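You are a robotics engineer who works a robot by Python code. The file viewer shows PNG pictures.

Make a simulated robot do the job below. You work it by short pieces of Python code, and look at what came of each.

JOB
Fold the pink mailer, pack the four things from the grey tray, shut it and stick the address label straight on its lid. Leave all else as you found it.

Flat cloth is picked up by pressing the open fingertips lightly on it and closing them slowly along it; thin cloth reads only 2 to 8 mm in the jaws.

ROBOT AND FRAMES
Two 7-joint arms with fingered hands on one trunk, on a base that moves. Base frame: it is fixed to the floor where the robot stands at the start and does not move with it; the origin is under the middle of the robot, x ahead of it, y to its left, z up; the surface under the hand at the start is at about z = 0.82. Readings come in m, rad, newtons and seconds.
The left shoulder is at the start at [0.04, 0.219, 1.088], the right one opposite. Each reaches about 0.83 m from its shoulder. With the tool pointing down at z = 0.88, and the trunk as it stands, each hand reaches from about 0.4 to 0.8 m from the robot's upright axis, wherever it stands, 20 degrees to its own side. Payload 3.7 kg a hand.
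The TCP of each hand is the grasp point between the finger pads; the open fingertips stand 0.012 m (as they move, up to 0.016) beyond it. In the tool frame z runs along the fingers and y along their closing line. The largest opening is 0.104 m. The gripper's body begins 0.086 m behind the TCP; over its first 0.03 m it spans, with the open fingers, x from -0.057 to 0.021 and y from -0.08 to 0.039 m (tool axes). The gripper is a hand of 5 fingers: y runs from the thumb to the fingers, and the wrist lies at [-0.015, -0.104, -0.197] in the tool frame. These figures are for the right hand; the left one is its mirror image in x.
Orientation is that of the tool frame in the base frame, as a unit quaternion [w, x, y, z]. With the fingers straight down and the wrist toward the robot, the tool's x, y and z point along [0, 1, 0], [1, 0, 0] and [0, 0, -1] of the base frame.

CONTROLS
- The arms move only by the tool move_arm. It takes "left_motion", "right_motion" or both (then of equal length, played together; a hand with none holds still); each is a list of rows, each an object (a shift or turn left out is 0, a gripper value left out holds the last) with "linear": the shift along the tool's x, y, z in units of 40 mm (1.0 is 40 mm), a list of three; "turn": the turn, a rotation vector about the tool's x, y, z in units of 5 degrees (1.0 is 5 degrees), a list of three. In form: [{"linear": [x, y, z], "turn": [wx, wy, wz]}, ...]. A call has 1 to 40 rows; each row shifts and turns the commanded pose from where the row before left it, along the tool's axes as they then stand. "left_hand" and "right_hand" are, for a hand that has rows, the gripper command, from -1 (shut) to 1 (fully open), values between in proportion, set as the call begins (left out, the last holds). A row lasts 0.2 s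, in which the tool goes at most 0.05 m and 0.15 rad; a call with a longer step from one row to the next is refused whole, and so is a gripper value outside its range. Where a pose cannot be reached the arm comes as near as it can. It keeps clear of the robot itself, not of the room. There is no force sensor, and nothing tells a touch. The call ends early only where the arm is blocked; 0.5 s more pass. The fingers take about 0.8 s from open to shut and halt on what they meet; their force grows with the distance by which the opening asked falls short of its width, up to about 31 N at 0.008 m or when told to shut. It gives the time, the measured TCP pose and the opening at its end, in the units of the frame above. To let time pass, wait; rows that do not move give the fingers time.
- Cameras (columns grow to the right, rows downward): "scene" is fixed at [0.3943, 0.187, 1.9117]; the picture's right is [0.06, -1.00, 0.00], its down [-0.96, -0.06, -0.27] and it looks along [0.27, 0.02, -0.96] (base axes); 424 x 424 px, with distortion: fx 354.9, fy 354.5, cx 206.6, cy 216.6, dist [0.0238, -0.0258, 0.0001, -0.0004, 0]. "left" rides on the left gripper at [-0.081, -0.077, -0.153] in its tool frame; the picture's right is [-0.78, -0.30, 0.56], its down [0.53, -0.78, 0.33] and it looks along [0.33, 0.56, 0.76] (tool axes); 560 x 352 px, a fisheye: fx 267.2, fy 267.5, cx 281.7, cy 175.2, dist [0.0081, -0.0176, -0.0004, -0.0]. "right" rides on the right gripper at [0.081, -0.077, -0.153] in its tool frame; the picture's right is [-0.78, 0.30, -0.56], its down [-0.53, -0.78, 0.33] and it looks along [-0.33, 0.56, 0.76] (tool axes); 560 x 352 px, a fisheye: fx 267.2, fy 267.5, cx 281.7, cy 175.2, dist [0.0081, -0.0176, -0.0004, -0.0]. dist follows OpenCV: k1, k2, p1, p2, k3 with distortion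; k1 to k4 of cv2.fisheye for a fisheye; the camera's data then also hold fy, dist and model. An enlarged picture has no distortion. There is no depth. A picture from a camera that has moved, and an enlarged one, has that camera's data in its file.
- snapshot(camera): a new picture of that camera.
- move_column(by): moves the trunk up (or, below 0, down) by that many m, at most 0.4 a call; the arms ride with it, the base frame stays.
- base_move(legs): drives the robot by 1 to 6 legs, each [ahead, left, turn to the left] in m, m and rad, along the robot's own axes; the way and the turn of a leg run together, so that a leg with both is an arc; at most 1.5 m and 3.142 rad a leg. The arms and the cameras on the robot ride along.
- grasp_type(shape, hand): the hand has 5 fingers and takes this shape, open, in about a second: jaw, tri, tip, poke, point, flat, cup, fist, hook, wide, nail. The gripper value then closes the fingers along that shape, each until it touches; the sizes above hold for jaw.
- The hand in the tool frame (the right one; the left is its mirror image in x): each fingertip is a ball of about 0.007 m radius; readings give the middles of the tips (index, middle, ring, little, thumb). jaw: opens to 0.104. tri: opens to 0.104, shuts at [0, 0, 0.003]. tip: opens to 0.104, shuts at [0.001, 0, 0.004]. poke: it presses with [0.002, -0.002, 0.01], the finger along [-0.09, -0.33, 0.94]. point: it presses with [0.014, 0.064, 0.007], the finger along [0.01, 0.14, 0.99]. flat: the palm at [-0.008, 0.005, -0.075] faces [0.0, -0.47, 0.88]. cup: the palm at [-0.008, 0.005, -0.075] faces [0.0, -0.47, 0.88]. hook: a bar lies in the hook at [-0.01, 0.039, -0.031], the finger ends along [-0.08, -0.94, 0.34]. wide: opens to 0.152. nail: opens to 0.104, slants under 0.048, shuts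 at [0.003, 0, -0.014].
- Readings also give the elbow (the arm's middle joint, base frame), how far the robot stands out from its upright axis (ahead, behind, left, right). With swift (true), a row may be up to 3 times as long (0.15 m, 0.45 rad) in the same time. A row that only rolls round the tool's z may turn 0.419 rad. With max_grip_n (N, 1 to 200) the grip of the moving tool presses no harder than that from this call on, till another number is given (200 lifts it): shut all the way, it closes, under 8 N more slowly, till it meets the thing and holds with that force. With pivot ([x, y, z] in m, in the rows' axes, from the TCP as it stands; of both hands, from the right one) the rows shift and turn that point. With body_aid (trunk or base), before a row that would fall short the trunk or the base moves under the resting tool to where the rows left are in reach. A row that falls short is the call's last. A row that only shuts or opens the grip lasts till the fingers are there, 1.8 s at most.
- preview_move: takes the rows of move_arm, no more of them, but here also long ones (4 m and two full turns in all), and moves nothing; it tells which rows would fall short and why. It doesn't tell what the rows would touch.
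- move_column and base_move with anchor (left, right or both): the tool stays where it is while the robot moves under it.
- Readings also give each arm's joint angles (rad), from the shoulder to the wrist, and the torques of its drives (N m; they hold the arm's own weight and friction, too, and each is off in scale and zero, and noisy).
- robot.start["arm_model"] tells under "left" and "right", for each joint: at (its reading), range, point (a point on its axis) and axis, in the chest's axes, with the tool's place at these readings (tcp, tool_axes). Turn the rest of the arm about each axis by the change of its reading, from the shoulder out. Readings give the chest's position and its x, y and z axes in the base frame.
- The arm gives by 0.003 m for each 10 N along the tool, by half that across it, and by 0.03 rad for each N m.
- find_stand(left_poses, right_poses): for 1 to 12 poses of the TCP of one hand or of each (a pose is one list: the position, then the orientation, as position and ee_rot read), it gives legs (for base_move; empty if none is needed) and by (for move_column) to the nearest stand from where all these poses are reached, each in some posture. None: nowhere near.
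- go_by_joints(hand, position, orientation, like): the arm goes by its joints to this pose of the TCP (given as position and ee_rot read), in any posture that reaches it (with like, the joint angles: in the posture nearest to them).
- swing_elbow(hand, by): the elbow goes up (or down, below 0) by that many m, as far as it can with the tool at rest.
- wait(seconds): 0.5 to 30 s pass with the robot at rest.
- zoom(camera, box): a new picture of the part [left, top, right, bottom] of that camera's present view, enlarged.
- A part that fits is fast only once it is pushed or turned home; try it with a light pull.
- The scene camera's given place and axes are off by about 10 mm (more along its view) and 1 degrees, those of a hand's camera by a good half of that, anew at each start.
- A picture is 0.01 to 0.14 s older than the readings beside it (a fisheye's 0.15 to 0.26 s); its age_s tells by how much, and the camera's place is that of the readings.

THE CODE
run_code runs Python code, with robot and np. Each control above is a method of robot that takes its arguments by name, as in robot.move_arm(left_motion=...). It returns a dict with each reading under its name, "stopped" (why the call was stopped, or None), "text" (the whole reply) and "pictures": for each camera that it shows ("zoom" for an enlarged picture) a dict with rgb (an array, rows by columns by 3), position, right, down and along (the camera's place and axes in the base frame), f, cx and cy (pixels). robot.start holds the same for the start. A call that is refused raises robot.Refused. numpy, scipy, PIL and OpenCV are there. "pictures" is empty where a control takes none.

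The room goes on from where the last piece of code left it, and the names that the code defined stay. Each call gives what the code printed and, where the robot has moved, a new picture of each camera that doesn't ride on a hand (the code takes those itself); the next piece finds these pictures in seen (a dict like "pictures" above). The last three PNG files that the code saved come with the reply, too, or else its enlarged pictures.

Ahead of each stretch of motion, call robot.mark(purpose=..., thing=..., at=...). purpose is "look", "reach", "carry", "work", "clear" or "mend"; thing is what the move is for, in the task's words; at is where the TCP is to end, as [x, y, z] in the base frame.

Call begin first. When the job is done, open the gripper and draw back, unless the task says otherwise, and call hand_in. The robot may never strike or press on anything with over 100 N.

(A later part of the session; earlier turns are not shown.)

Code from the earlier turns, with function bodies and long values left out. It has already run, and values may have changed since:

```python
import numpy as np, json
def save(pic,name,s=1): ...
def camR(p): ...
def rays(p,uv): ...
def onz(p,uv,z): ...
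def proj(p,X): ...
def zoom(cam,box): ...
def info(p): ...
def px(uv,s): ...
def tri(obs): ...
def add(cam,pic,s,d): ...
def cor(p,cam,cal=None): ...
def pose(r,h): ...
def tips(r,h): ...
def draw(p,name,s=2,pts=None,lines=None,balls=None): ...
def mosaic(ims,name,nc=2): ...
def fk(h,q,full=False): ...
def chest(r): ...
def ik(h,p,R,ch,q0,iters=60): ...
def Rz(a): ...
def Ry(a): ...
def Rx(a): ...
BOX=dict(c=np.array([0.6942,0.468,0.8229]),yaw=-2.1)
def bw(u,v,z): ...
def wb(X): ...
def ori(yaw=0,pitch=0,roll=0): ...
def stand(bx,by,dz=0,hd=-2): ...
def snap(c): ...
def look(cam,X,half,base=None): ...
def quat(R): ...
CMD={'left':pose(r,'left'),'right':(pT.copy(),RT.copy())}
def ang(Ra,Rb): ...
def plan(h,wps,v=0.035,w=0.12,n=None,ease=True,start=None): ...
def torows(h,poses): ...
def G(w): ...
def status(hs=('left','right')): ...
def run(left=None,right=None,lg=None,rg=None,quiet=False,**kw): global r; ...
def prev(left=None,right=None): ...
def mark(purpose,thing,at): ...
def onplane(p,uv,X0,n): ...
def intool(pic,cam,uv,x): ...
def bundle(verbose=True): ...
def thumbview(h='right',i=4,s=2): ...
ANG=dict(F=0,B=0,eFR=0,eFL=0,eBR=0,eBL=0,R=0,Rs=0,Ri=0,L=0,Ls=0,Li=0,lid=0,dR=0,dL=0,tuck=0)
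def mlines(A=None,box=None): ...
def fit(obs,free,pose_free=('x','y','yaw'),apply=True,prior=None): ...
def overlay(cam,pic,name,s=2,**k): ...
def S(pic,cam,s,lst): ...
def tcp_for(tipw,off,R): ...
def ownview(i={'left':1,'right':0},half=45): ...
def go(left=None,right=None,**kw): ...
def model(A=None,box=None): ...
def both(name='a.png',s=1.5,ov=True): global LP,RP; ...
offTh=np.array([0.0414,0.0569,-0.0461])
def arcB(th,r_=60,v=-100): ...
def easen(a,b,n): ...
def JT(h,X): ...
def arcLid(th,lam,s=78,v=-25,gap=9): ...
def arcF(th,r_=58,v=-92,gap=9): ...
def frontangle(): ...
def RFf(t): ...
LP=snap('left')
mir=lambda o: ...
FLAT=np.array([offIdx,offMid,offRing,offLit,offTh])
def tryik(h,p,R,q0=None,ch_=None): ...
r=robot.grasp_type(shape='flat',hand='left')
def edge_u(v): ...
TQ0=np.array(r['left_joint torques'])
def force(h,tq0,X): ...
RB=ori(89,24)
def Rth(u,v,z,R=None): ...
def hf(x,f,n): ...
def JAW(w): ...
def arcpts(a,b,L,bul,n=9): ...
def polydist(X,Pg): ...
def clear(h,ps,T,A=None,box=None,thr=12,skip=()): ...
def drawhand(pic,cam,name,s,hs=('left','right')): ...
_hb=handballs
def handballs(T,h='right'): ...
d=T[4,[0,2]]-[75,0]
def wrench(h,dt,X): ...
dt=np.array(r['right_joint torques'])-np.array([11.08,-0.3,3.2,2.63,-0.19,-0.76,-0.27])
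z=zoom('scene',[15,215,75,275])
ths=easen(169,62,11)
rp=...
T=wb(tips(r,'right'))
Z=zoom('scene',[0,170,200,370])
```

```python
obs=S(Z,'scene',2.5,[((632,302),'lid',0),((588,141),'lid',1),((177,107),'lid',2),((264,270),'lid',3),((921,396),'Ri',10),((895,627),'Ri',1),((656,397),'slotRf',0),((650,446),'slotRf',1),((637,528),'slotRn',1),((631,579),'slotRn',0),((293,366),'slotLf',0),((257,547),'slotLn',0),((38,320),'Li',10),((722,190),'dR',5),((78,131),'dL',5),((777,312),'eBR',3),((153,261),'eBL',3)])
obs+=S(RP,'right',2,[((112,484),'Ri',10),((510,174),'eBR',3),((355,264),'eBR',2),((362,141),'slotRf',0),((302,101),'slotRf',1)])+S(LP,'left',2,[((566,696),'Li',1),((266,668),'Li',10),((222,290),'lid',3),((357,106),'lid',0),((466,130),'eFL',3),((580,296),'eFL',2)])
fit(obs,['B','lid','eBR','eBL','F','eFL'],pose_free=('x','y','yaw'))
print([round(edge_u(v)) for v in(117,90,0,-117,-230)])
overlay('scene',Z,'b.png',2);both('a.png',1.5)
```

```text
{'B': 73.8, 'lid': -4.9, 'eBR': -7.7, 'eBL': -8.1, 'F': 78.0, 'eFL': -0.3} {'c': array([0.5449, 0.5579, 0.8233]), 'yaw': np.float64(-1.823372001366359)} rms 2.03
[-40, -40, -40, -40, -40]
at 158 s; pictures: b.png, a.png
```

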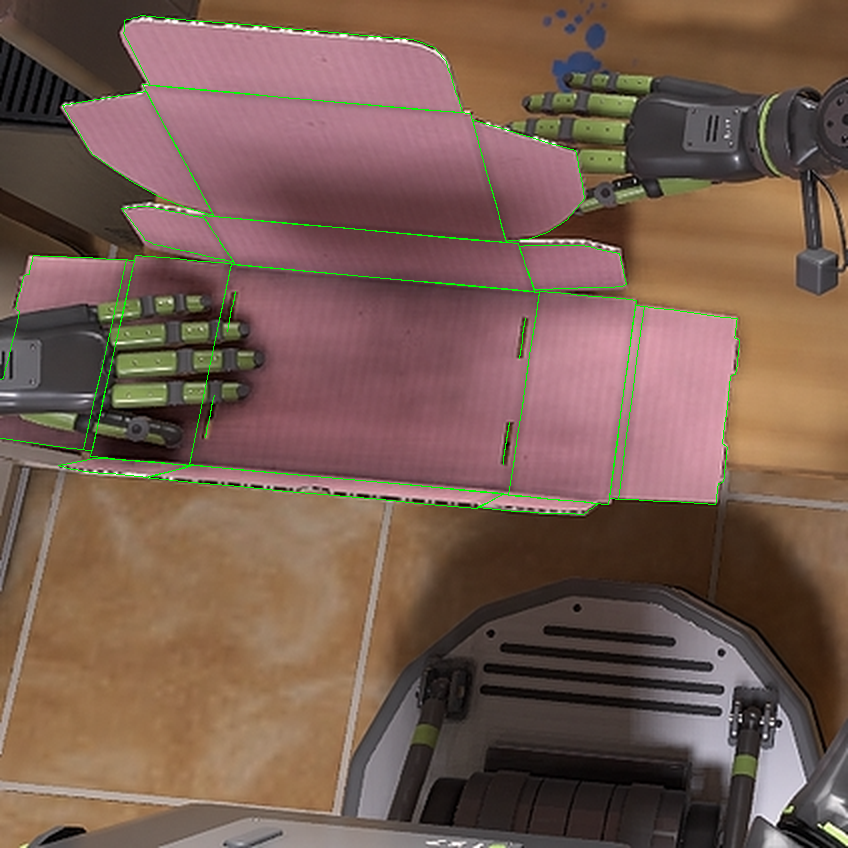

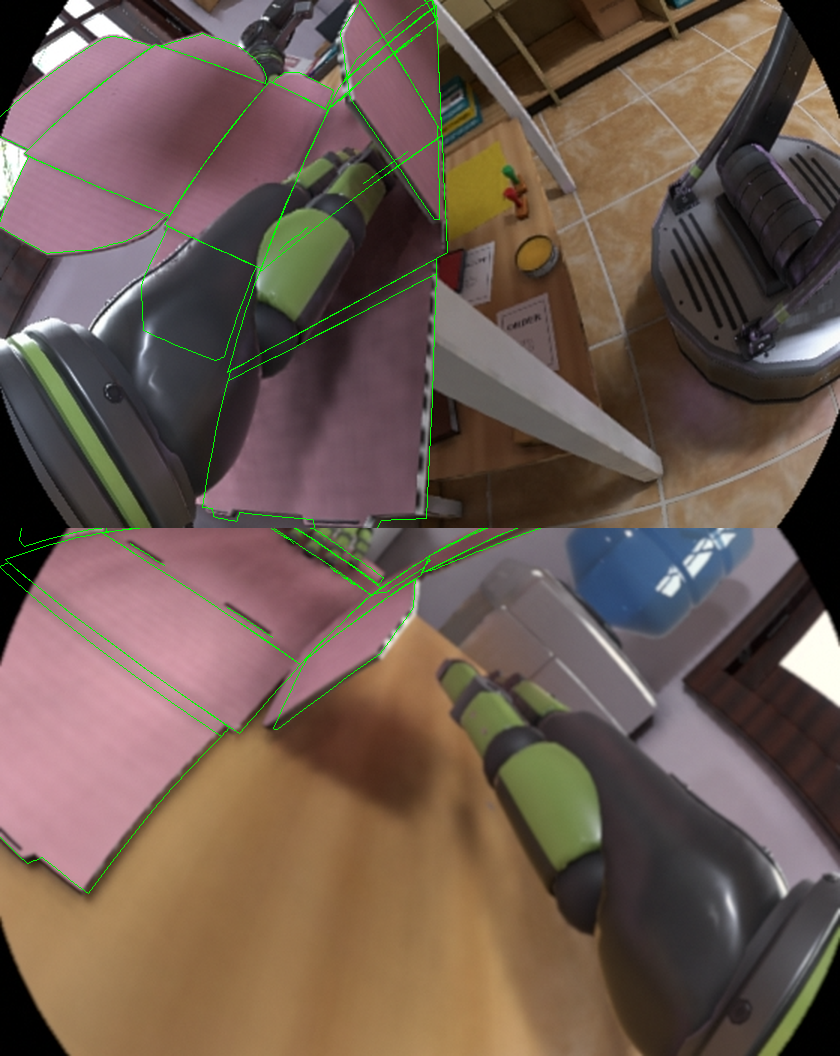

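```python
def earframe(k,e,A=None):
    P=model({**(A or {}),k:e})[k];t=P[5]-P[0];t/=np.linalg.norm(t);d=P[3]-P[0];d-=t*(d@t);d/=np.linalg.norm(d)
    P2=model({**(A or {}),k:e+1})[k];n=np.cross(d,t);n*=np.sign((P2[3]-P[3])@n)
    return P[0]-t*0.0035,d,t,n,P
def earpose(h,k,e,R,r_=52,s=36,tip=1,T=FLAT,A=None,gap=0):
    o,d,t,n,P=earframe(k,e,A);B,Rr,N=handballs(T,h);off=T[tip]*([-1,1,1] if h=='left' else 1)
    p=tcp_for(o+d*r_/1000+t*s/1000-n*0.06,off,R)
    for it in range(30):
        g=(polydist(p+B@R.T,P)-Rr).min()-0.001-gap/1000
        p=p+n*g*0.9
        if abs(g)<2e-4:break
    return (p,R)
def show(h,path,As=None,T=FLAT,thr=14,tip=1,q=None):
    for i,ps in enumerate(path):
        q,s=tryik(h,ps[0],ps[1],q);A=As[i] if As else None
        print(np.round(wb(ps[0]+ps[1]@(T[tip]*([-1,1,1] if h=='left' else 1)))),{k:round(v) for k,v in (A or {}).items()},clear(h,ps,T,A,thr=thr),'|',s[:60])
E=[-8,10,30,50,70,90,110,130,145,160]
yw=lambda e:np.interp(e,[-8,50,110,160],[92,92,72,55]);pt=lambda e:np.interp(e,[-8,50,110,160],[8,-5,-24,-30])
path=[earpose('right','eBR',e,ori(yw(e),pt(e)),r_=np.interp(e,[-8,60,160],[58,50,52]),s=np.interp(e,[0,90],[36,32])) for e in E]
show('right',path,[{'eBR':e} for e in E])
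```

```text
[ 123. -167.   24.] {'eBR': -8} eBR/idxT:0 | q [ 1.12  0.77 -1.17  1.41  1.95 -1.23 -1.15] e 0.0 a 0.0 el
[ 102. -173.   29.] {'eBR': 10} eBR/idxT:0 | q [ 1.1   0.81 -1.1   1.54  1.85 -1.28 -1.03] e 0.0 a 0.0 el
[  75. -169.   36.] {'eBR': 30} eBR/idxT:0 | q [ 1.13  0.86 -1.12  1.7   1.79 -1.3  -0.89] e 0.0 a 0.0 el
[  53. -154.   42.] {'eBR': 50} eBR/idxT:0 | q [ 1.21  0.86 -1.18  1.81  1.74 -1.31 -0.73] e 0.0 a 0.0 el
[  41. -138.   44.] {'eBR': 70} eBR/midT:0 | q [ 1.33  0.84 -1.29  1.95  1.64 -1.31 -0.41] e 0.0 a 0.0 el
[  35. -122.   45.] {'eBR': 90} eBR/midT:0 | q [ 1.47  0.75 -1.41  2.02  1.59 -1.35 -0.12] e 0.0 a 0.0 el
[  35. -104.   45.] {'eBR': 110} eBR/midT:0 | q [ 1.61  0.62 -1.53  2.    1.6  -1.4   0.13] e 0.0 a 0.0 el
[ 41. -87.  43.] {'eBR': 130} eBR/midT:0 | q [ 1.67  0.52 -1.58  1.96  1.61 -1.4   0.31] e 0.0 a 0.0 el
[ 48. -77.  41.] {'eBR': 145} eBR/ringT:0 B/litT:10 dR/litT:12 lid/litT:13 | q [ 1.7   0.45 -1.61  1.92  1.63 -1.41  0.42] e 0.0 a 0.0 el
[ 55. -69.  39.] {'eBR': 160} eBR/ringT:0 B/litT:6 lid/litT:7 dR/litT:8 | q [ 1.72  0.39 -1.63  1.87  1.65 -1.42  0.52] e 0.0 a 0.0 el
at 158 s; pictures: none, as the robot has not moved
```

```python
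E=[-8,10,30,50,70,90,110,130,150,165]
def BRp(e): return earpose('right','eBR',e,ori(np.interp(e,[-8,50,110,165],[92,90,68,42]),np.interp(e,[-8,50,110,165],[8,-5,-22,-26])),r_=np.interp(e,[-8,60,165],[48,48,52]),s=np.interp(e,[0,60,165],[36,28,24]))
show('right',[BRp(e) for e in E],[{'eBR':e} for e in E])
print()
E=[0,20,40,60,80,100,120,140,155,165]
def FRp(e): return earpose('right','eFR',e,ori(np.interp(e,[0,60,110,165],[42,60,60,45]),np.interp(e,[0,90,165],[-22,-34,-48]),np.interp(e,[0,90,165],[0,5,10])),r_=np.interp(e,[0,60,165],[42,48,54]),s=np.interp(e,[0,90,165],[30,28,26]))
show('right',[FRp(e) for e in E],[{'eFR':e,'eBR':84} for e in E])
```

```text
[ 123. -156.   23.] {'eBR': -8} eBR/idx:0 | q [ 1.13  0.75 -1.17  1.41  1.94 -1.21 -1.13] e 0.0 a 0.0 el
[ 103. -166.   28.] {'eBR': 10} eBR/idxT:0 | q [ 1.1   0.8  -1.11  1.55  1.84 -1.26 -1.01] e 0.0 a 0.0 el
[  79. -166.   32.] {'eBR': 30} eBR/idxT:0 | q [ 1.12  0.85 -1.12  1.7   1.77 -1.28 -0.86] e 0.0 a 0.0 el
[  56. -155.   36.] {'eBR': 50} eBR/idxT:0 | q [ 1.19  0.87 -1.18  1.83  1.71 -1.29 -0.7 ] e 0.0 a 0.0 el
[  42. -138.   38.] {'eBR': 70} eBR/idxT:0 | q [ 1.3   0.85 -1.28  1.99  1.6  -1.29 -0.35] e 0.0 a 0.0 el
[  35. -122.   39.] {'eBR': 90} eBR/midT:0 | q [ 1.43  0.77 -1.39  2.06  1.54 -1.33 -0.04] e 0.0 a 0.0 el
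[  35. -104.   39.] {'eBR': 110} eBR/midT:0 | q [ 1.57  0.65 -1.51  2.05  1.54 -1.37  0.22] e 0.0 a 0.0 el
[ 40. -87.  37.] {'eBR': 130} eBR/midT:0 | q [ 1.63  0.55 -1.57  2.05  1.52 -1.37  0.49] e 0.0 a 0.0 el
[ 50. -73.  33.] {'eBR': 150} eBR/midT:0 B/litT:14 | q [ 1.66  0.45 -1.61  2.    1.51 -1.37  0.71] e 0.0 a 0.0 el
[ 60. -66.  29.] {'eBR': 165} eBR/ringT:0 B/ringT:8 | q [ 1.68  0.38 -1.64  1.96  1.52 -1.38  0.85] e 0.0 a 0.0 el

[-100. -155.   25.] {'eFR': 0, 'eBR': 84} eFR/ringT:0 | q [ 1.72  0.71 -1.68  2.49  1.36 -1.38  1.29] e 72.5 a 12.2 
[ -79. -159.   29.] {'eFR': 20, 'eBR': 84} eFR/ringT:0 | q [ 1.71  0.77 -1.63  2.49  1.48 -1.37  1.  ] e 29.6 a 5.1 e
[ -58. -154.   33.] {'eFR': 40, 'eBR': 84} eFR/midT:0 | q [ 1.71  0.76 -1.61  2.44  1.59 -1.38  0.76] e 0.0 a 0.0 el
[ -44. -144.   36.] {'eFR': 60, 'eBR': 84} eFR/midT:0 | q [ 1.72  0.71 -1.61  2.31  1.67 -1.41  0.58] e 0.0 a 0.0 el
[ -35. -132.   37.] {'eFR': 80, 'eBR': 84} eFR/idxT:0 | q [ 1.75  0.63 -1.63  2.21  1.73 -1.43  0.58] e 0.0 a 0.0 el
[ -29. -122.   38.] {'eFR': 100, 'eBR': 84} eFR/idxT:0 | q [ 1.77  0.55 -1.64  2.12  1.79 -1.45  0.57] e 0.0 a 0.0 el
[ -25. -109.   38.] {'eFR': 120, 'eBR': 84} eFR/idxT:0 | q [ 1.79  0.46 -1.66  2.03  1.86 -1.48  0.62] e 0.0 a 0.0 el
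[-27. -91.  37.] {'eFR': 140, 'eBR': 84} eFR/idxT:0 | q [ 1.79  0.36 -1.66  1.94  1.92 -1.5   0.74] e 0.0 a 0.0 el
[-35. -76.  35.] {'eFR': 155, 'eBR': 84} eFR/idxT:0 | q [ 1.78  0.29 -1.65  1.89  1.96 -1.51  0.85] e 0.0 a 0.0 el
[-43. -68.  33.] {'eFR': 165, 'eBR': 84} eFR/idxT:0 | q [ 1.77  0.25 -1.64  1.87  1.98 -1.52  0.93] e 0.0 a 0.0 el
at 158 s; pictures: none, as the robot has not moved
```

```python
def FRp(e): return earpose('right','eFR',e,ori(np.interp(e,[0,60,110,165],[84,76,62,45]),np.interp(e,[0,30,90,165],[-2,-12,-33,-48]),np.interp(e,[0,90,165],[0,5,10])),r_=np.interp(e,[0,20,60,165],[24,34,50,56]),s=np.interp(e,[0,90,165],[24,28,26]))
E=[0,10,20,30,45,60,80,100,120,140,155,165]
show('right',[FRp(e) for e in E],[{'eFR':e,'eBR':84} for e in E])
def tipat(h,u,v,z,R,tip=1,T=FLAT): return (tcp_for(bw(u,v,z),T[tip]*([-1,1,1] if h=='left' else 1),R),R)
link=[tipat('right',25,-150,45,ori(75,-16)),tipat('right',-20,-205,40,ori(80,-8)),tipat('right',-90,-212,30,ori(84,-2)),tipat('right',-142,-180,24,ori(84,-2)),tipat('right',-140,-140,22,ori(84,-2))]
show('right',link,[{'eBR':84}]*5,thr=30)
start=[CMD['right'],tipat('right',150,-130,30,ori(91,16)),BRp(-20),BRp(-8)]
show('right',plan('right',start[1:],n=6),thr=30)
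```

```text
[-130. -137.   13.] {'eFR': 0, 'eBR': 84} eFR/litT:0 | q [ 1.2   1.22 -1.53  2.49  1.31 -0.91 -0.12] e 40.1 a 5.7 e
[-118. -150.   16.] {'eFR': 10, 'eBR': 84} eFR/litT:0 | q [ 1.15  1.21 -1.39  2.49  1.39 -1.03 -0.11] e 29.0 a 4.4 e
[ -91. -154.   22.] {'eFR': 20, 'eBR': 84} eFR/ringT:0 | q [ 1.18  1.13 -1.31  2.49  1.46 -1.15 -0.09] e 0.0 a 0.0 el
[ -79. -156.   25.] {'eFR': 30, 'eBR': 84} eFR/ringT:0 | q [ 1.24  1.08 -1.31  2.45  1.5  -1.24 -0.04] e 0.0 a 0.0 el
[ -60. -155.   30.] {'eFR': 45, 'eBR': 84} eFR/ringT:0 | q [ 1.38  0.97 -1.37  2.38  1.55 -1.33  0.05] e 0.0 a 0.0 el
[ -42. -145.   34.] {'eFR': 60, 'eBR': 84} eFR/midT:0 | q [ 1.53  0.85 -1.47  2.28  1.62 -1.39  0.14] e 0.0 a 0.0 el
[ -33. -130.   37.] {'eFR': 80, 'eBR': 84} eFR/midT:0 | q [ 1.67  0.68 -1.57  2.19  1.7  -1.43  0.33] e 0.0 a 0.0 el
[ -28. -120.   38.] {'eFR': 100, 'eBR': 84} eFR/idxT:0 | q [ 1.75  0.56 -1.63  2.11  1.78 -1.46  0.46] e 0.0 a 0.0 el
[ -24. -107.   39.] {'eFR': 120, 'eBR': 84} eFR/idxT:0 | q [ 1.78  0.46 -1.65  2.02  1.85 -1.48  0.59] e 0.0 a 0.0 el
[-26. -89.  38.] {'eFR': 140, 'eBR': 84} eFR/idxT:0 eBR/litT:13 | q [ 1.79  0.36 -1.66  1.94  1.92 -1.5   0.72] e 0.0 a 0.0 el
[-34. -75.  36.] {'eFR': 155, 'eBR': 84} eFR/idxT:0 | q [ 1.78  0.28 -1.65  1.88  1.96 -1.51  0.84] e 0.0 a 0.0 el
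[-43. -66.  33.] {'eFR': 165, 'eBR': 84} eFR/idxT:0 | q [ 1.77  0.24 -1.64  1.86  1.98 -1.52  0.92] e 0.0 a 0.0 el
[  25. -150.   45.] {'eBR': 84} eBR/midT:22 | q [ 1.58  0.89 -1.55  2.12  1.62 -1.23 -0.08] e 0.0 a 0.0 el
[ -20. -205.   40.] {'eBR': 84}  | q [ 1.34  1.22 -1.39  2.25  1.69 -1.13 -0.42] e 0.0 a 0.0 el
[ -90. -212.   30.] {'eBR': 84} eFR/midT:22 Ri/ringT:26 | q [ 1.11  1.44 -1.31  2.42  1.72 -0.96 -0.61] e 0.0 a 0.0 el
[-142. -180.   24.] {'eBR': 84} eFR/litT:28 | q [ 0.98  1.45 -1.27  2.49  1.51 -0.91 -0.38] e 51.6 a 7.4 e
[-140. -140.   22.] {'eBR': 84} eFR/litT:7 | q [ 0.95  1.24 -1.23  2.49  1.34 -1.01 -0.14] e 54.9 a 8.2 e
[ 177. -103.   41.] {} eBR/th:17 | q [ 1.    0.5  -0.94  1.11  1.96 -1.22 -1.29] e 0.0 a 0.0 el
[ 161. -119.   35.] {} eBR/th:3 | q [ 0.95  0.53 -0.84  1.2   1.84 -1.29 -1.22] e 0.0 a 0.0 el
[ 149. -131.   29.] {} eBR/thT:-3 | q [ 0.94  0.57 -0.83  1.26  1.8  -1.33 -1.19] e 0.0 a 0.0 el
[ 143. -139.   23.] {} eBR/thT:4 | q [ 0.97  0.6  -0.88  1.3   1.77 -1.34 -1.14] e 0.0 a 0.0 el
[ 134. -149.   20.] {} eBR/idx:10 | q [ 1.    0.64 -0.92  1.36  1.76 -1.35 -1.11] e 0.0 a 0.0 el
[ 123. -156.   23.] {} eBR/idx:0 R/idxT:28 | q [ 0.99  0.69 -0.93  1.41  1.78 -1.34 -1.09] e 0.0 a 0.0 el
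at 158 s; pictures: none, as the robot has not moved
```

```python
app=[tipat('right',172,-135,40,ori(91,18)),tipat('right',146,-158,28,ori(92,11)),BRp(-8)]
show('right',plan('right',app,n=5),thr=30)
fold=[BRp(e) for e in(10,30,50,70,90,110,130,150,166)]
rp=plan('right',app+fold,v=0.018,w=0.10)
back=[BRp(e) for e in(140,115,90)]+[tipat('right',25,-150,42,ori(76,-14)),tipat('right',10,-205,38,ori(78,-10))]
print(len(rp))
mark('work','back right ear of the pink mailer',rp[-1][0])
go(right=rp)
print(np.round(wb(tips(r,'right')),1).tolist())
ANG['eBR']=160
Z=zoom('scene',[60,200,180,320]);overlay('scene',Z,'b.png',2);both('a.png',2)
```

```text
[ 184. -108.   44.] {} eBR/th:24 | q [ 1.02  0.49 -0.93  1.06  1.96 -1.25 -1.31] e 0.0 a 0.0 el
[ 175. -129.   41.] {} eBR/thT:16 | q [ 0.99  0.5  -0.83  1.1   1.85 -1.35 -1.28] e 0.0 a 0.0 el
[ 161. -150.   34.] {} eBR/thT:18 | q [ 0.99  0.57 -0.84  1.17  1.81 -1.38 -1.24] e 0.0 a 0.0 el
[ 140. -158.   26.] {} eBR/idx:15 | q [ 0.99  0.64 -0.89  1.31  1.79 -1.37 -1.16] e 0.0 a 0.0 el
[ 123. -156.   23.] {} eBR/idx:0 R/idxT:28 | q [ 0.98  0.69 -0.92  1.41  1.78 -1.34 -1.09] e 0.0 a 0.0 el
26
t 164.1
left box [-24.1 172.2 -46.4] err mm [ 1.9 -3.  17.6] deg [-5.8 -2.4  0.4] w 0.0959 q [ 0.67  1.46 -1.09  1.84  2.41 -0.85 -1.58] tq [-3.19, 4.94, -2.34, -1.25, -3.6, 0.57, -0.26]
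right box [ -26.7 -128.1   56.9] err mm [-1.5 -1.1 -1.5] deg [-0.  -0.2  0.2] w 0.0002 q [ 1.76  0.39 -1.71  1.97  1.56 -1.31  0.85] tq [14.14, 1.28, 6.3, -1.86, -0.42, 0.23, 0.13]
[[36.8, -54.5, 36.3], [54.7, -67.7, 26.7], [68.3, -86.5, 35.6], [69.1, -114.3, 54.6], [-1.4, -49.0, 74.6]]
at 164 s; pictures: scene, b.png, a.png
```

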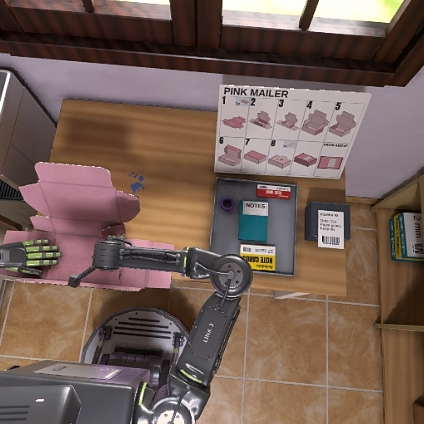

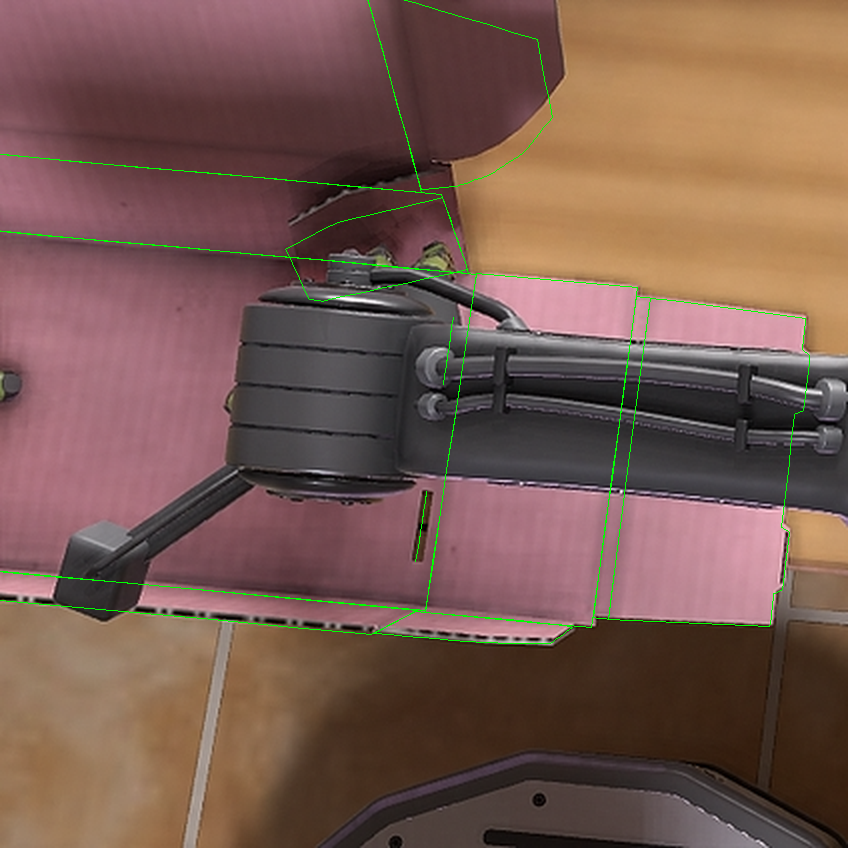

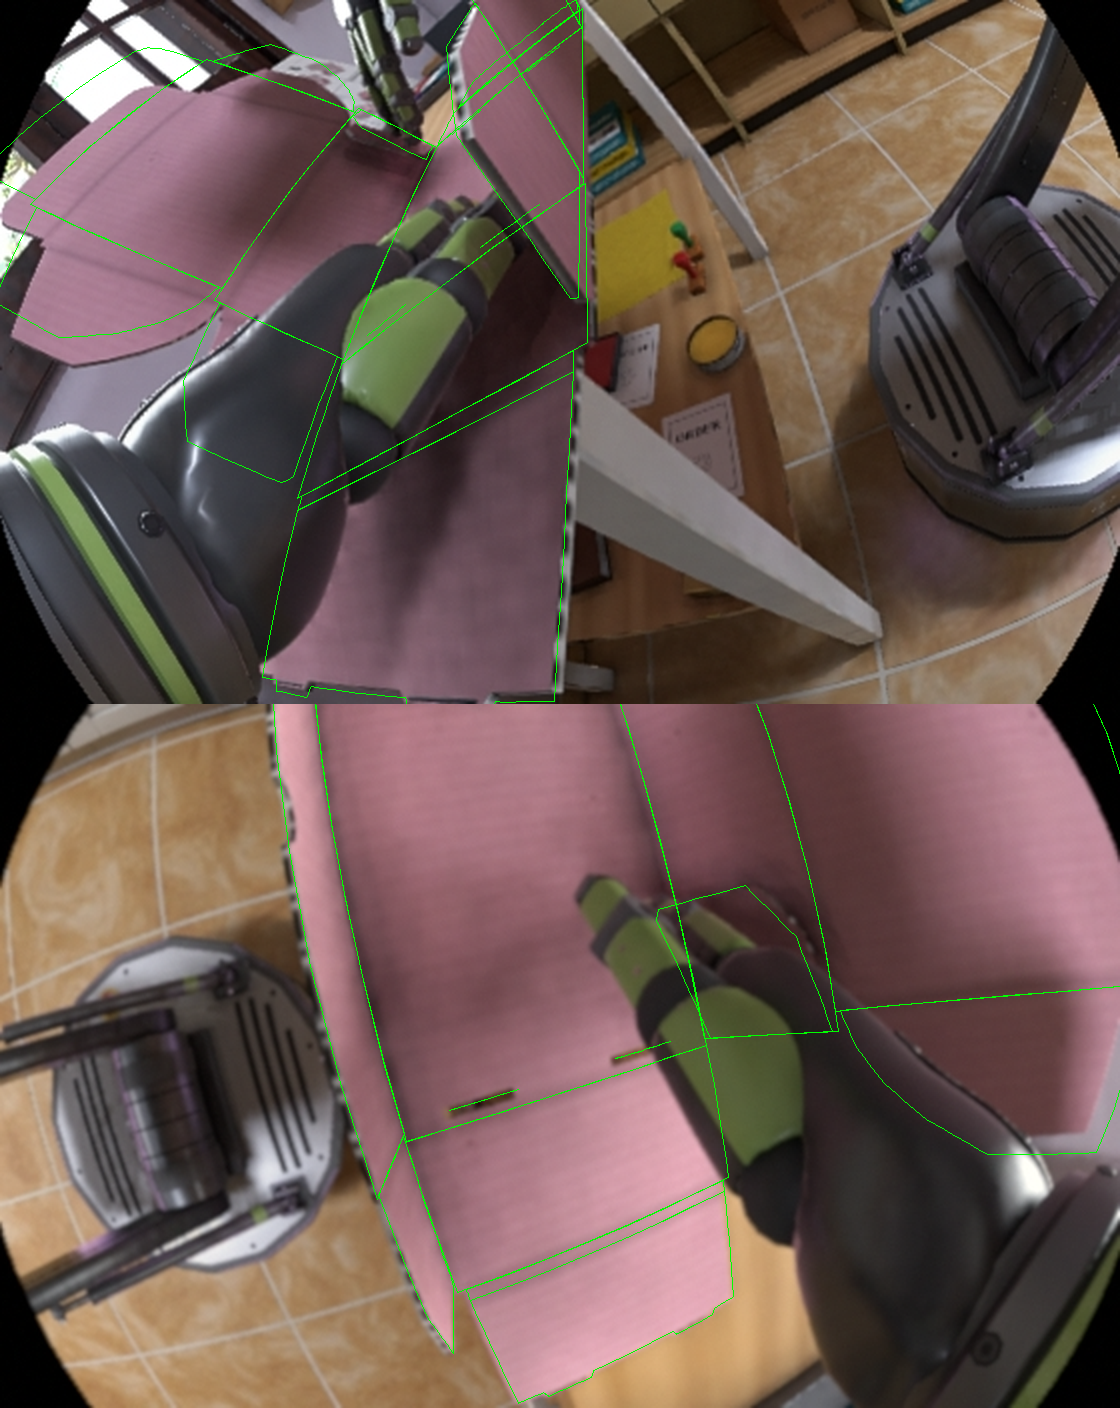

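```python
rp=plan('right',back,v=0.03,w=0.13)
mark('clear','back right ear of the pink mailer',rp[-1][0])
go(right=rp)
ANG['eBR']=84
Z=zoom('scene',[0,170,200,370]);overlay('scene',Z,'b.png',2.5);both('a.png',2)
```

```text
t 166.8
left box [-24.2 172.4 -46.7] err mm [ 1.9 -2.8 17.3] deg [-5.4 -2.5  0.4] w 0.0 q [ 0.66  1.45 -1.1   1.83  2.41 -0.85 -1.59] tq [-2.09, 4.48, -1.85, -1.25, -3.59, 0.61, -0.16]
right box [ -25.1 -310.4   35.7] err mm [-1.5 -1.8 -1.4] deg [ 0.  -0.2  0.2] w 0.0002 q [ 1.58  1.16 -1.65  2.17  1.71 -1.07 -0.4 ] tq [9.64, 0.26, 5.66, -0.09, 0.09, 0.49, 0.2]
at 167 s; pictures: scene, b.png, a.png
```

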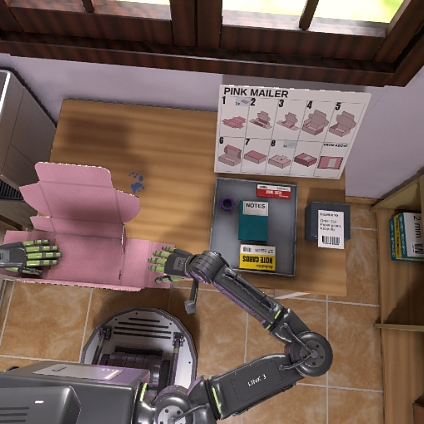

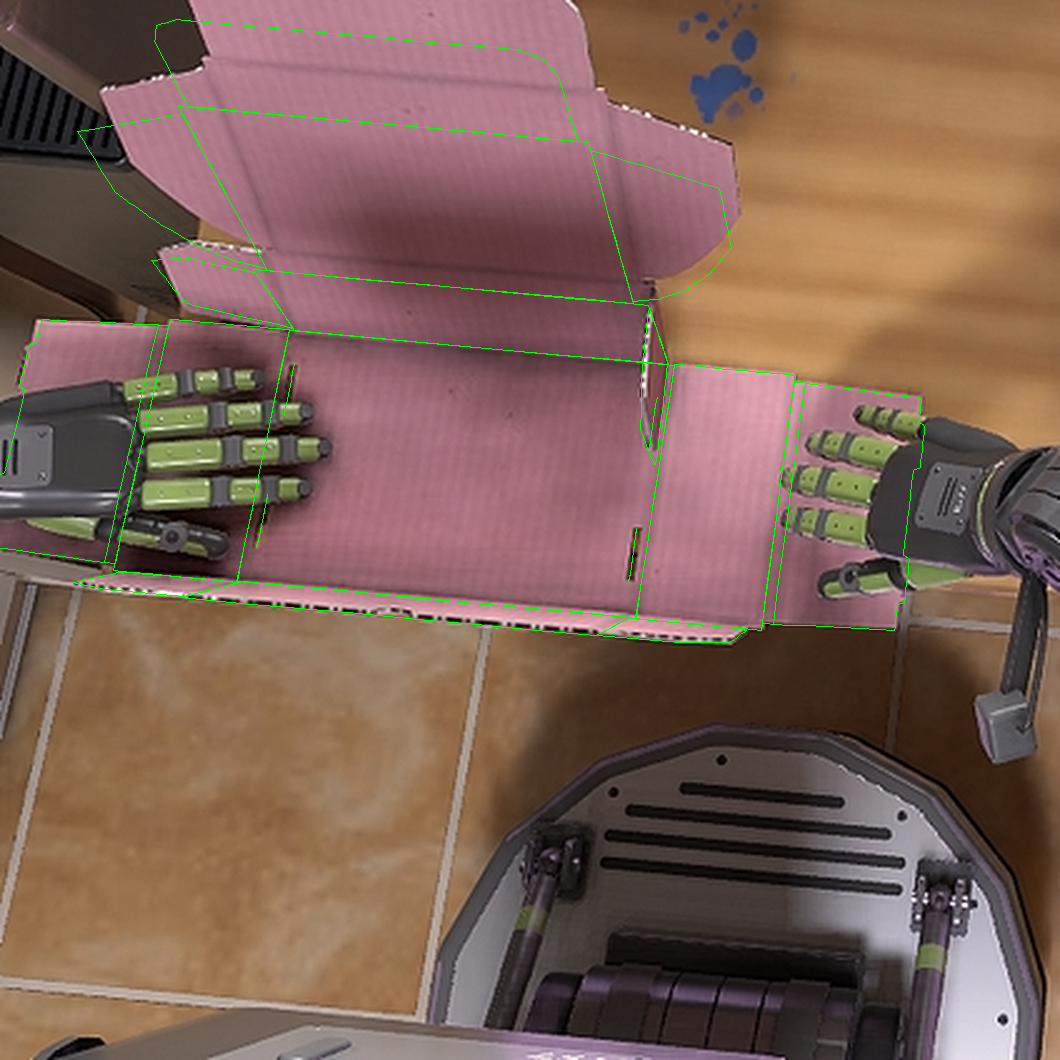

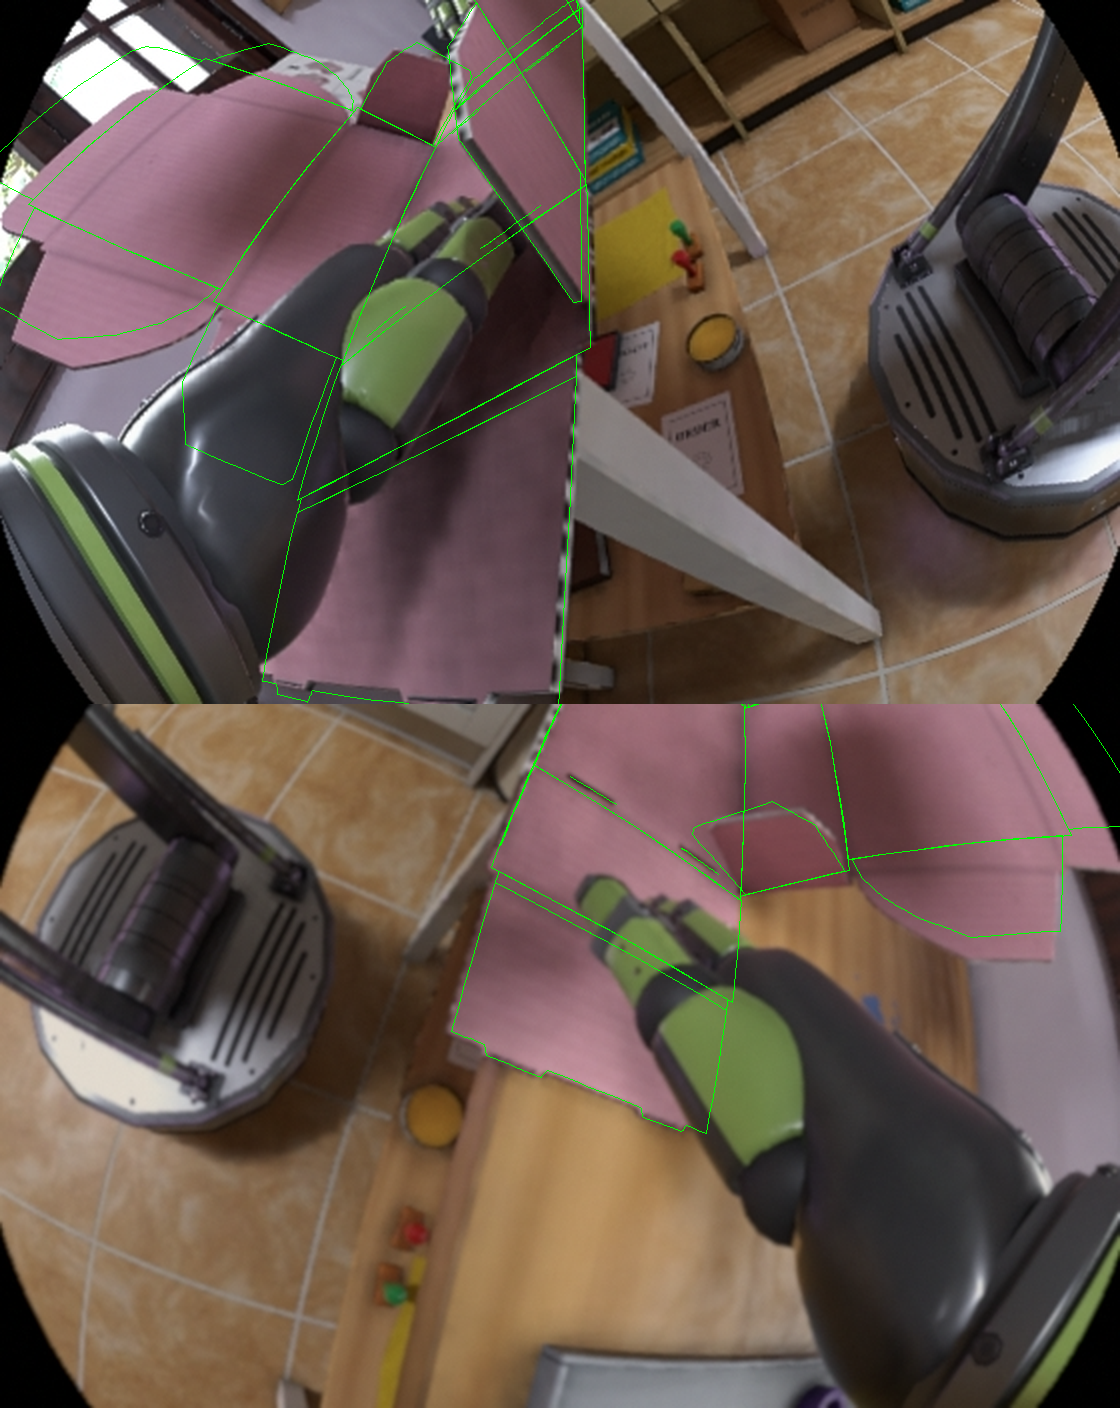

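```python
obs=S(Z,'scene',2.5,[((606,90),'lid',1),((202,58),'lid',2),((921,397),'Ri',10),((895,628),'Ri',1),((637,528),'slotRn',1),((631,579),'slotRn',0),((293,366),'slotLf',0),((257,547),'slotLn',0),((38,320),'Li',10),((733,145),'dR',5),((101,90),'dL',5)])
obs+=S(RP,'right',2,[((706,428),'Ri',10),((452,325),'Ri',1),((1053,256),'dR',5),((757,112),'eBR',3),((849,181),'eBR',5),((704,128),'eBR',2)])+S(LP,'left',2,[((13,340),'dL',5),((352,123),'lid',0),((398,51),'eBR',4)])
fit(obs,['B','lid','eBR'],pose_free=('x','y','yaw'))
overlay('scene',Z,'b.png',2);both('a.png',1.5)
def lidpose(th,lam,s=58,v=-85,R=None,gap=9): 
    R=ori(90,20) if R is None else R;return (tcp_for(arcLid(th,lam,s,v,gap),offTh,R),R)
R1=ori(90,16)
app=[tipat('right',80,-212,62,ori(86,4)),tipat('right',190,-205,92,R1),tipat('right',232,-150,100,R1),lidpose(ANG['B'],ANG['lid'],gap=22,R=R1)]
show('right',plan('right',app,n=12),thr=30)
st=[(66,-3),(74,0),(83,4),(91,8),(92,20),(92,33)]
show('right',[lidpose(a,b,R=R1) for a,b in st],[dict(B=a,lid=b) for a,b in st],thr=25)
```

```text
{'B': 74.2, 'lid': -20.0, 'eBR': 78.5} {'c': array([0.5453, 0.5579, 0.8233]), 'yaw': np.float64(-1.7398855811362648)} rms 4.67
[  20. -207.   41.] {}  | q [ 1.39  1.14 -1.44  2.1   1.72 -1.13 -0.48] e 0.0 a 0.0 el
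[  44. -209.   49.] {}  | q [ 1.26  1.11 -1.29  1.96  1.8  -1.15 -0.66] e 0.0 a 0.0 el
[  76. -212.   60.] {}  | q [ 1.14  1.02 -1.14  1.76  1.9  -1.21 -0.89] e 0.0 a 0.0 el
[ 113. -211.   69.] {}  | q [ 1.09  0.9  -1.01  1.54  1.92 -1.3  -1.03] e 0.0 a 0.0 el
[ 153. -209.   80.] {}  | q [ 1.09  0.75 -0.92  1.29  1.92 -1.4  -1.16] e 0.0 a 0.0 el
[ 186. -206.   91.] {}  | q [ 1.13  0.61 -0.86  1.02  1.91 -1.49 -1.29] e 0.0 a 0.0 el
[ 217. -184.   97.] {}  | q [ 1.21  0.47 -0.84  0.79  1.86 -1.53 -1.36] e 0.0 a 0.0 el
[ 232. -146.  100.] {}  | q [ 1.25  0.36 -0.83  0.7   1.8  -1.51 -1.36] e 0.0 a 0.0 el
[ 230. -111.  100.] {}  | q [ 1.23  0.32 -0.83  0.75  1.78 -1.47 -1.29] e 0.0 a 0.0 el
[221. -73.  97.] {} dR/th:24 | q [ 1.2   0.29 -0.84  0.84  1.75 -1.41 -1.21] e 0.0 a 0.0 el
[208. -44.  94.] {} dR/th:12 lid/th:19 | q [ 1.17  0.28 -0.86  0.94  1.73 -1.35 -1.13] e 0.0 a 0.0 el
[199. -30.  92.] {} dR/th:6 lid/th:11 | q [ 1.15  0.27 -0.87  1.    1.72 -1.32 -1.08] e 0.0 a 0.0 el
[192. -30. 102.] {'B': 66, 'lid': -3} dR/th:-4 lid/th:-1 | q [ 1.24  0.36 -1.09  1.07  1.9  -1.21 -1.06] e 0.0 a 0.0 el
[172. -30. 111.] {'B': 74, 'lid': 0} dR/th:0 lid/th:1 | q [ 1.17  0.38 -0.98  1.2   1.8  -1.25 -0.96] e 0.0 a 0.0 el
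[149. -30. 118.] {'B': 83, 'lid': 4} lid/thT:1 dR/th:2 | q [ 1.13  0.43 -0.94  1.35  1.76 -1.25 -0.87] e 0.0 a 0.0 el
[126. -30. 120.] {'B': 91, 'lid': 8} lid/thT:1 dR/th:3 | q [ 1.1   0.47 -0.93  1.47  1.73 -1.23 -0.8 ] e 0.0 a 0.0 el
[112. -30. 118.] {'B': 92, 'lid': 20} lid/thT:1 dR/th:4 | q [ 1.07  0.5  -0.93  1.54  1.72 -1.22 -0.76] e 0.0 a 0.0 el
[ 99. -30. 113.] {'B': 92, 'lid': 33} lid/thT:1 dR/th:5 | q [ 1.05  0.52 -0.93  1.6   1.71 -1.2  -0.73] e 0.0 a 0.0 el
at 167 s; pictures: b.png, a.png
```

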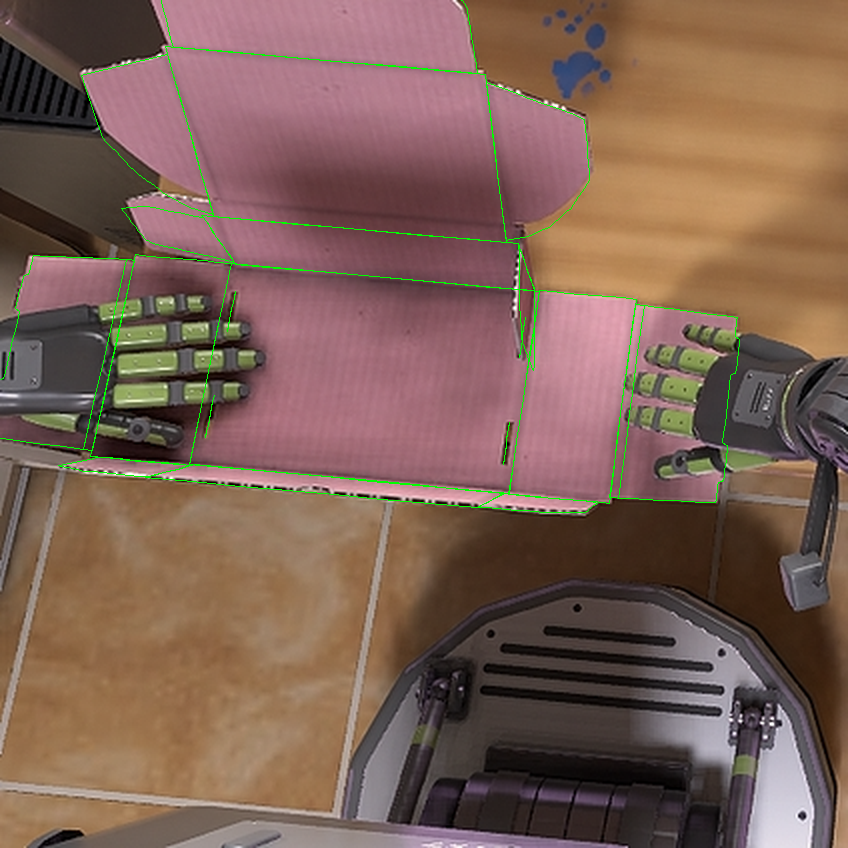

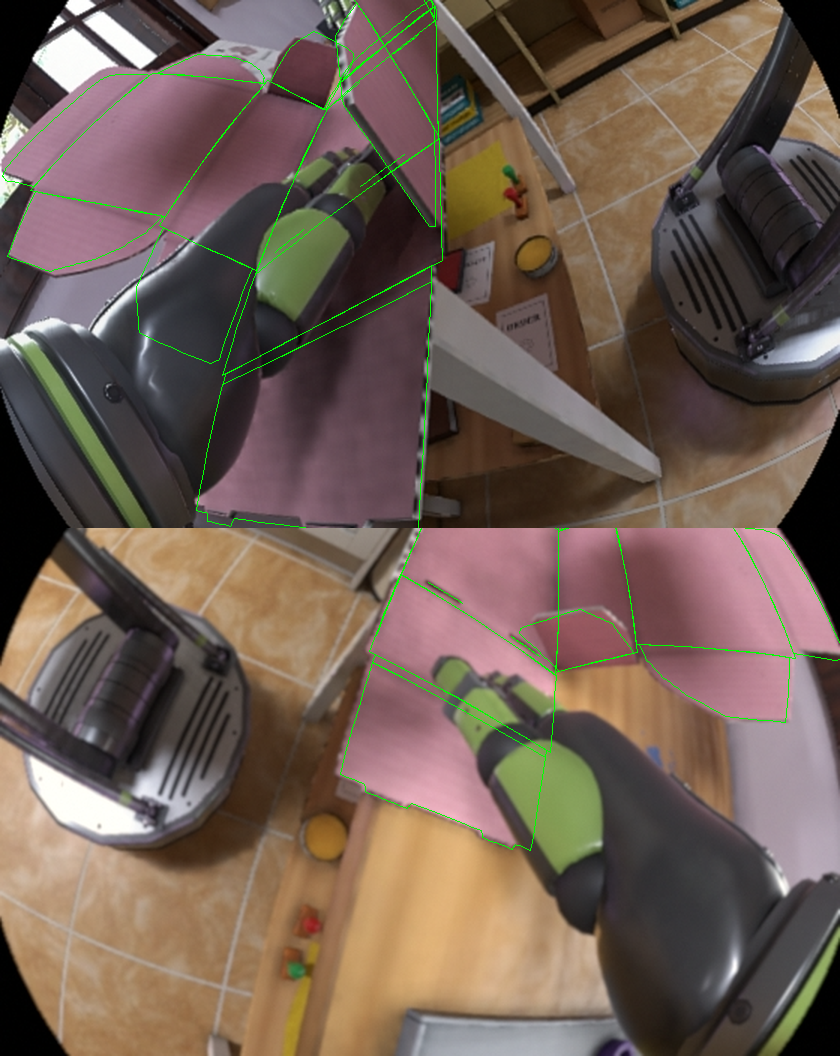

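```python
obs=S(Z,'scene',2.5,[((606,90),'lid',1),((202,58),'lid',2),((921,397),'Ri',10),((895,628),'Ri',1),((637,528),'slotRn',1),((631,579),'slotRn',0),((293,366),'slotLf',0),((257,547),'slotLn',0),((38,320),'Li',10),((733,145),'dR',5),((101,90),'dL',5),((653,281),'B',1)])
obs+=S(RP,'right',2,[((706,428),'Ri',10),((452,325),'Ri',1),((1053,256),'dR',5),((849,181),'B',1)])+S(LP,'left',2,[((13,340),'dL',5),((352,123),'lid',0)])
fit(obs,['B','lid'],pose_free=('x','y','yaw'))
z=look('right',bw(70,-115,45),55,RP);overlay('right',z,'a.png',1.5)
overlay('scene',Z,'b.png',2)
```

```text
{'B': 63.5, 'lid': -3.3} {'c': array([0.5448, 0.5579, 0.8233]), 'yaw': np.float64(-1.727806996815366)} rms 1.8
at 167 s; pictures: a.png, b.png
```

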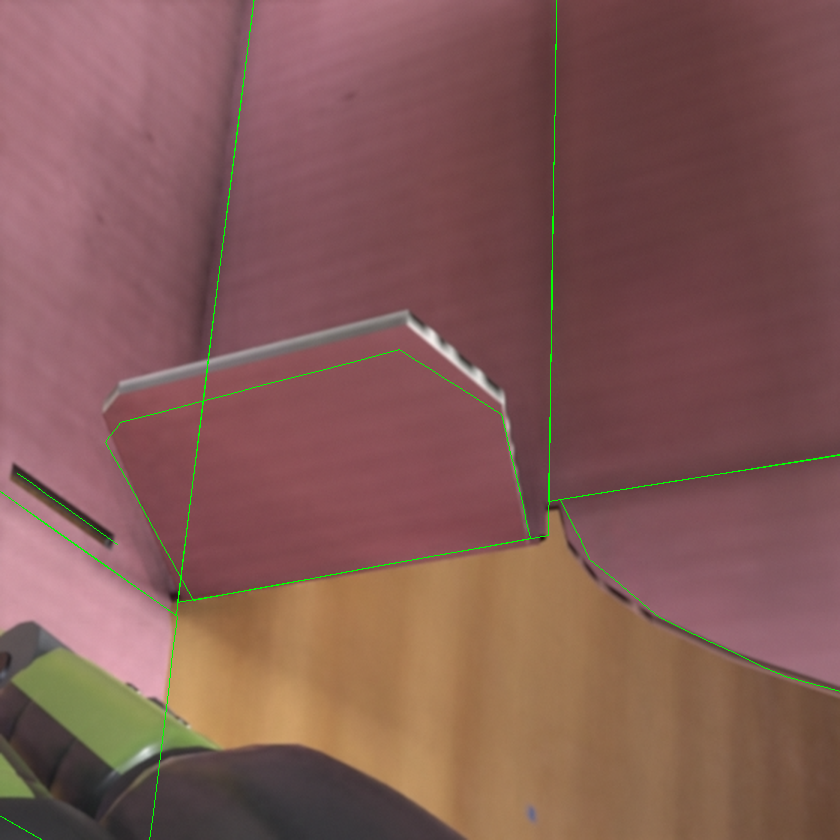

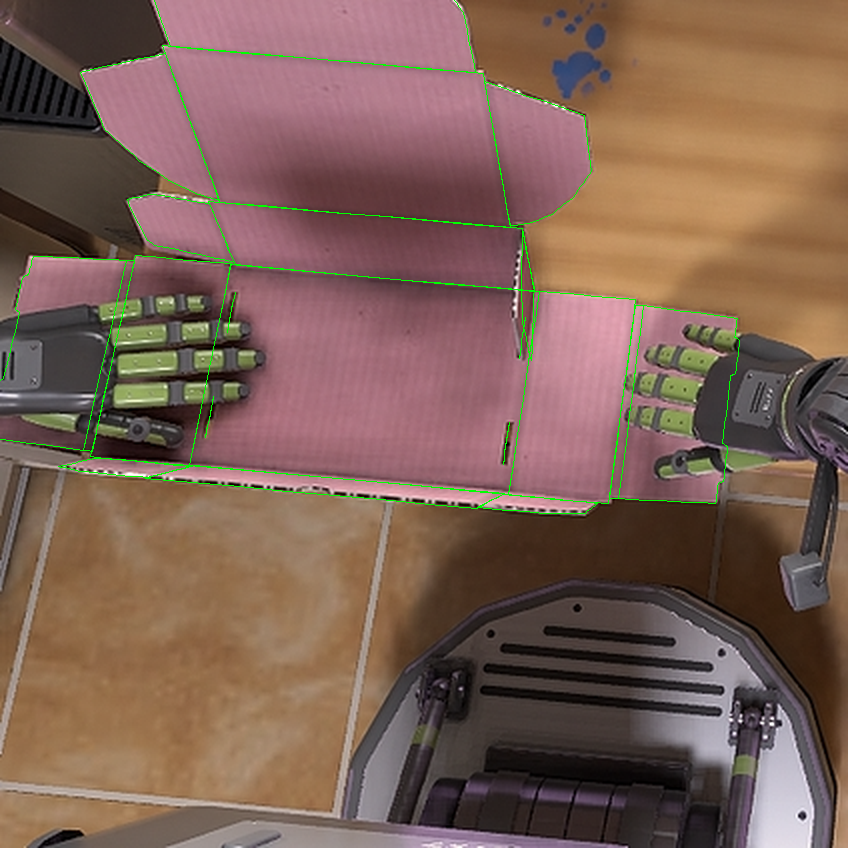

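```python
ANG['eBR']=87
R1=ori(90,21)
app=[tipat('right',90,-208,58,ori(86,6)),Rth(138,-235,84,R1),Rth(156,-160,94,R1),lidpose(64,-3,s=50,v=-92,gap=18,R=R1)]
show('right',plan('right',app,n=9),thr=22)
st=[(68,-2),(76,1),(84,4),(91,8),(92,20),(92,34)]
push=[lidpose(a,b,s=52,v=-88,R=R1) for a,b in st]
rp=plan('right',app,v=0.04)[:-1]
rp+=plan('right',push,v=0.016,start=rp[-1])
mark('work','back wall of the pink mailer',rp[-1][0])
go(right=rp)
print(np.round(wb(tips(r,'right')),1).tolist())
ANG.update(B=92,lid=30)
Z=zoom('scene',[0,170,200,370]);overlay('scene',Z,'b.png',2);both('a.png',2)
```

```text
[  26. -206.   42.] {}  | q [ 1.38  1.13 -1.43  2.07  1.74 -1.12 -0.51] e 0.0 a 0.0 el
[  61. -207.   50.] {}  | q [ 1.21  1.07 -1.25  1.87  1.85 -1.14 -0.77] e 0.0 a 0.0 el
[ 101. -208.   60.] {}  | q [ 1.08  0.94 -1.06  1.61  1.94 -1.23 -1.01] e 0.0 a 0.0 el
[ 150. -199.   67.] {}  | q [ 1.03  0.75 -0.91  1.31  1.93 -1.35 -1.17] e 0.0 a 0.0 el
[ 187. -182.   75.] {}  | q [ 1.05  0.56 -0.79  1.01  1.9  -1.45 -1.32] e 0.0 a 0.0 el
[ 204. -146.   81.] {}  | q [ 1.08  0.44 -0.76  0.92  1.84 -1.45 -1.32] e 0.0 a 0.0 el
[208. -96.  88.] {} dR/th:18 | q [ 1.1   0.35 -0.76  0.92  1.79 -1.4  -1.26] e 0.0 a 0.0 el
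[204. -55.  92.] {} dR/th:11 lid/thT:14 | q [ 1.09  0.29 -0.78  0.96  1.75 -1.35 -1.19] e 0.0 a 0.0 el
[199. -36.  93.] {} dR/th:6 lid/th:8 | q [ 1.09  0.27 -0.79  0.99  1.73 -1.32 -1.15] e 0.0 a 0.0 el
t 171.3
left box [-24.  170.6 -47.1] err mm [ 1.7 -4.6 16.9] deg [-5.7 -2.2 -0.1] w 0.0959 q [ 0.67  1.45 -1.1   1.84  2.41 -0.86 -1.57] tq [-1.56, 5.15, -1.47, -1.88, -3.6, 0.99, -0.06]
right box [  91.5 -126.9   56.4] err mm [ 1.  -2.3  0. ] deg [ 0.6  0.1 -0.3] w 0.0002 q [ 1.43  0.68 -1.56  1.61  2.28 -0.77 -1.03] tq [13.07, -1.16, 5.6, 1.97, 0.58, -0.5, -0.07]
[[80.3, -46.4, 113.6], [103.4, -36.2, 114.0], [125.2, -45.0, 114.3], [146.2, -71.2, 113.7], [56.9, -89.4, 123.1]]
at 171 s; pictures: scene, b.png, a.png
```

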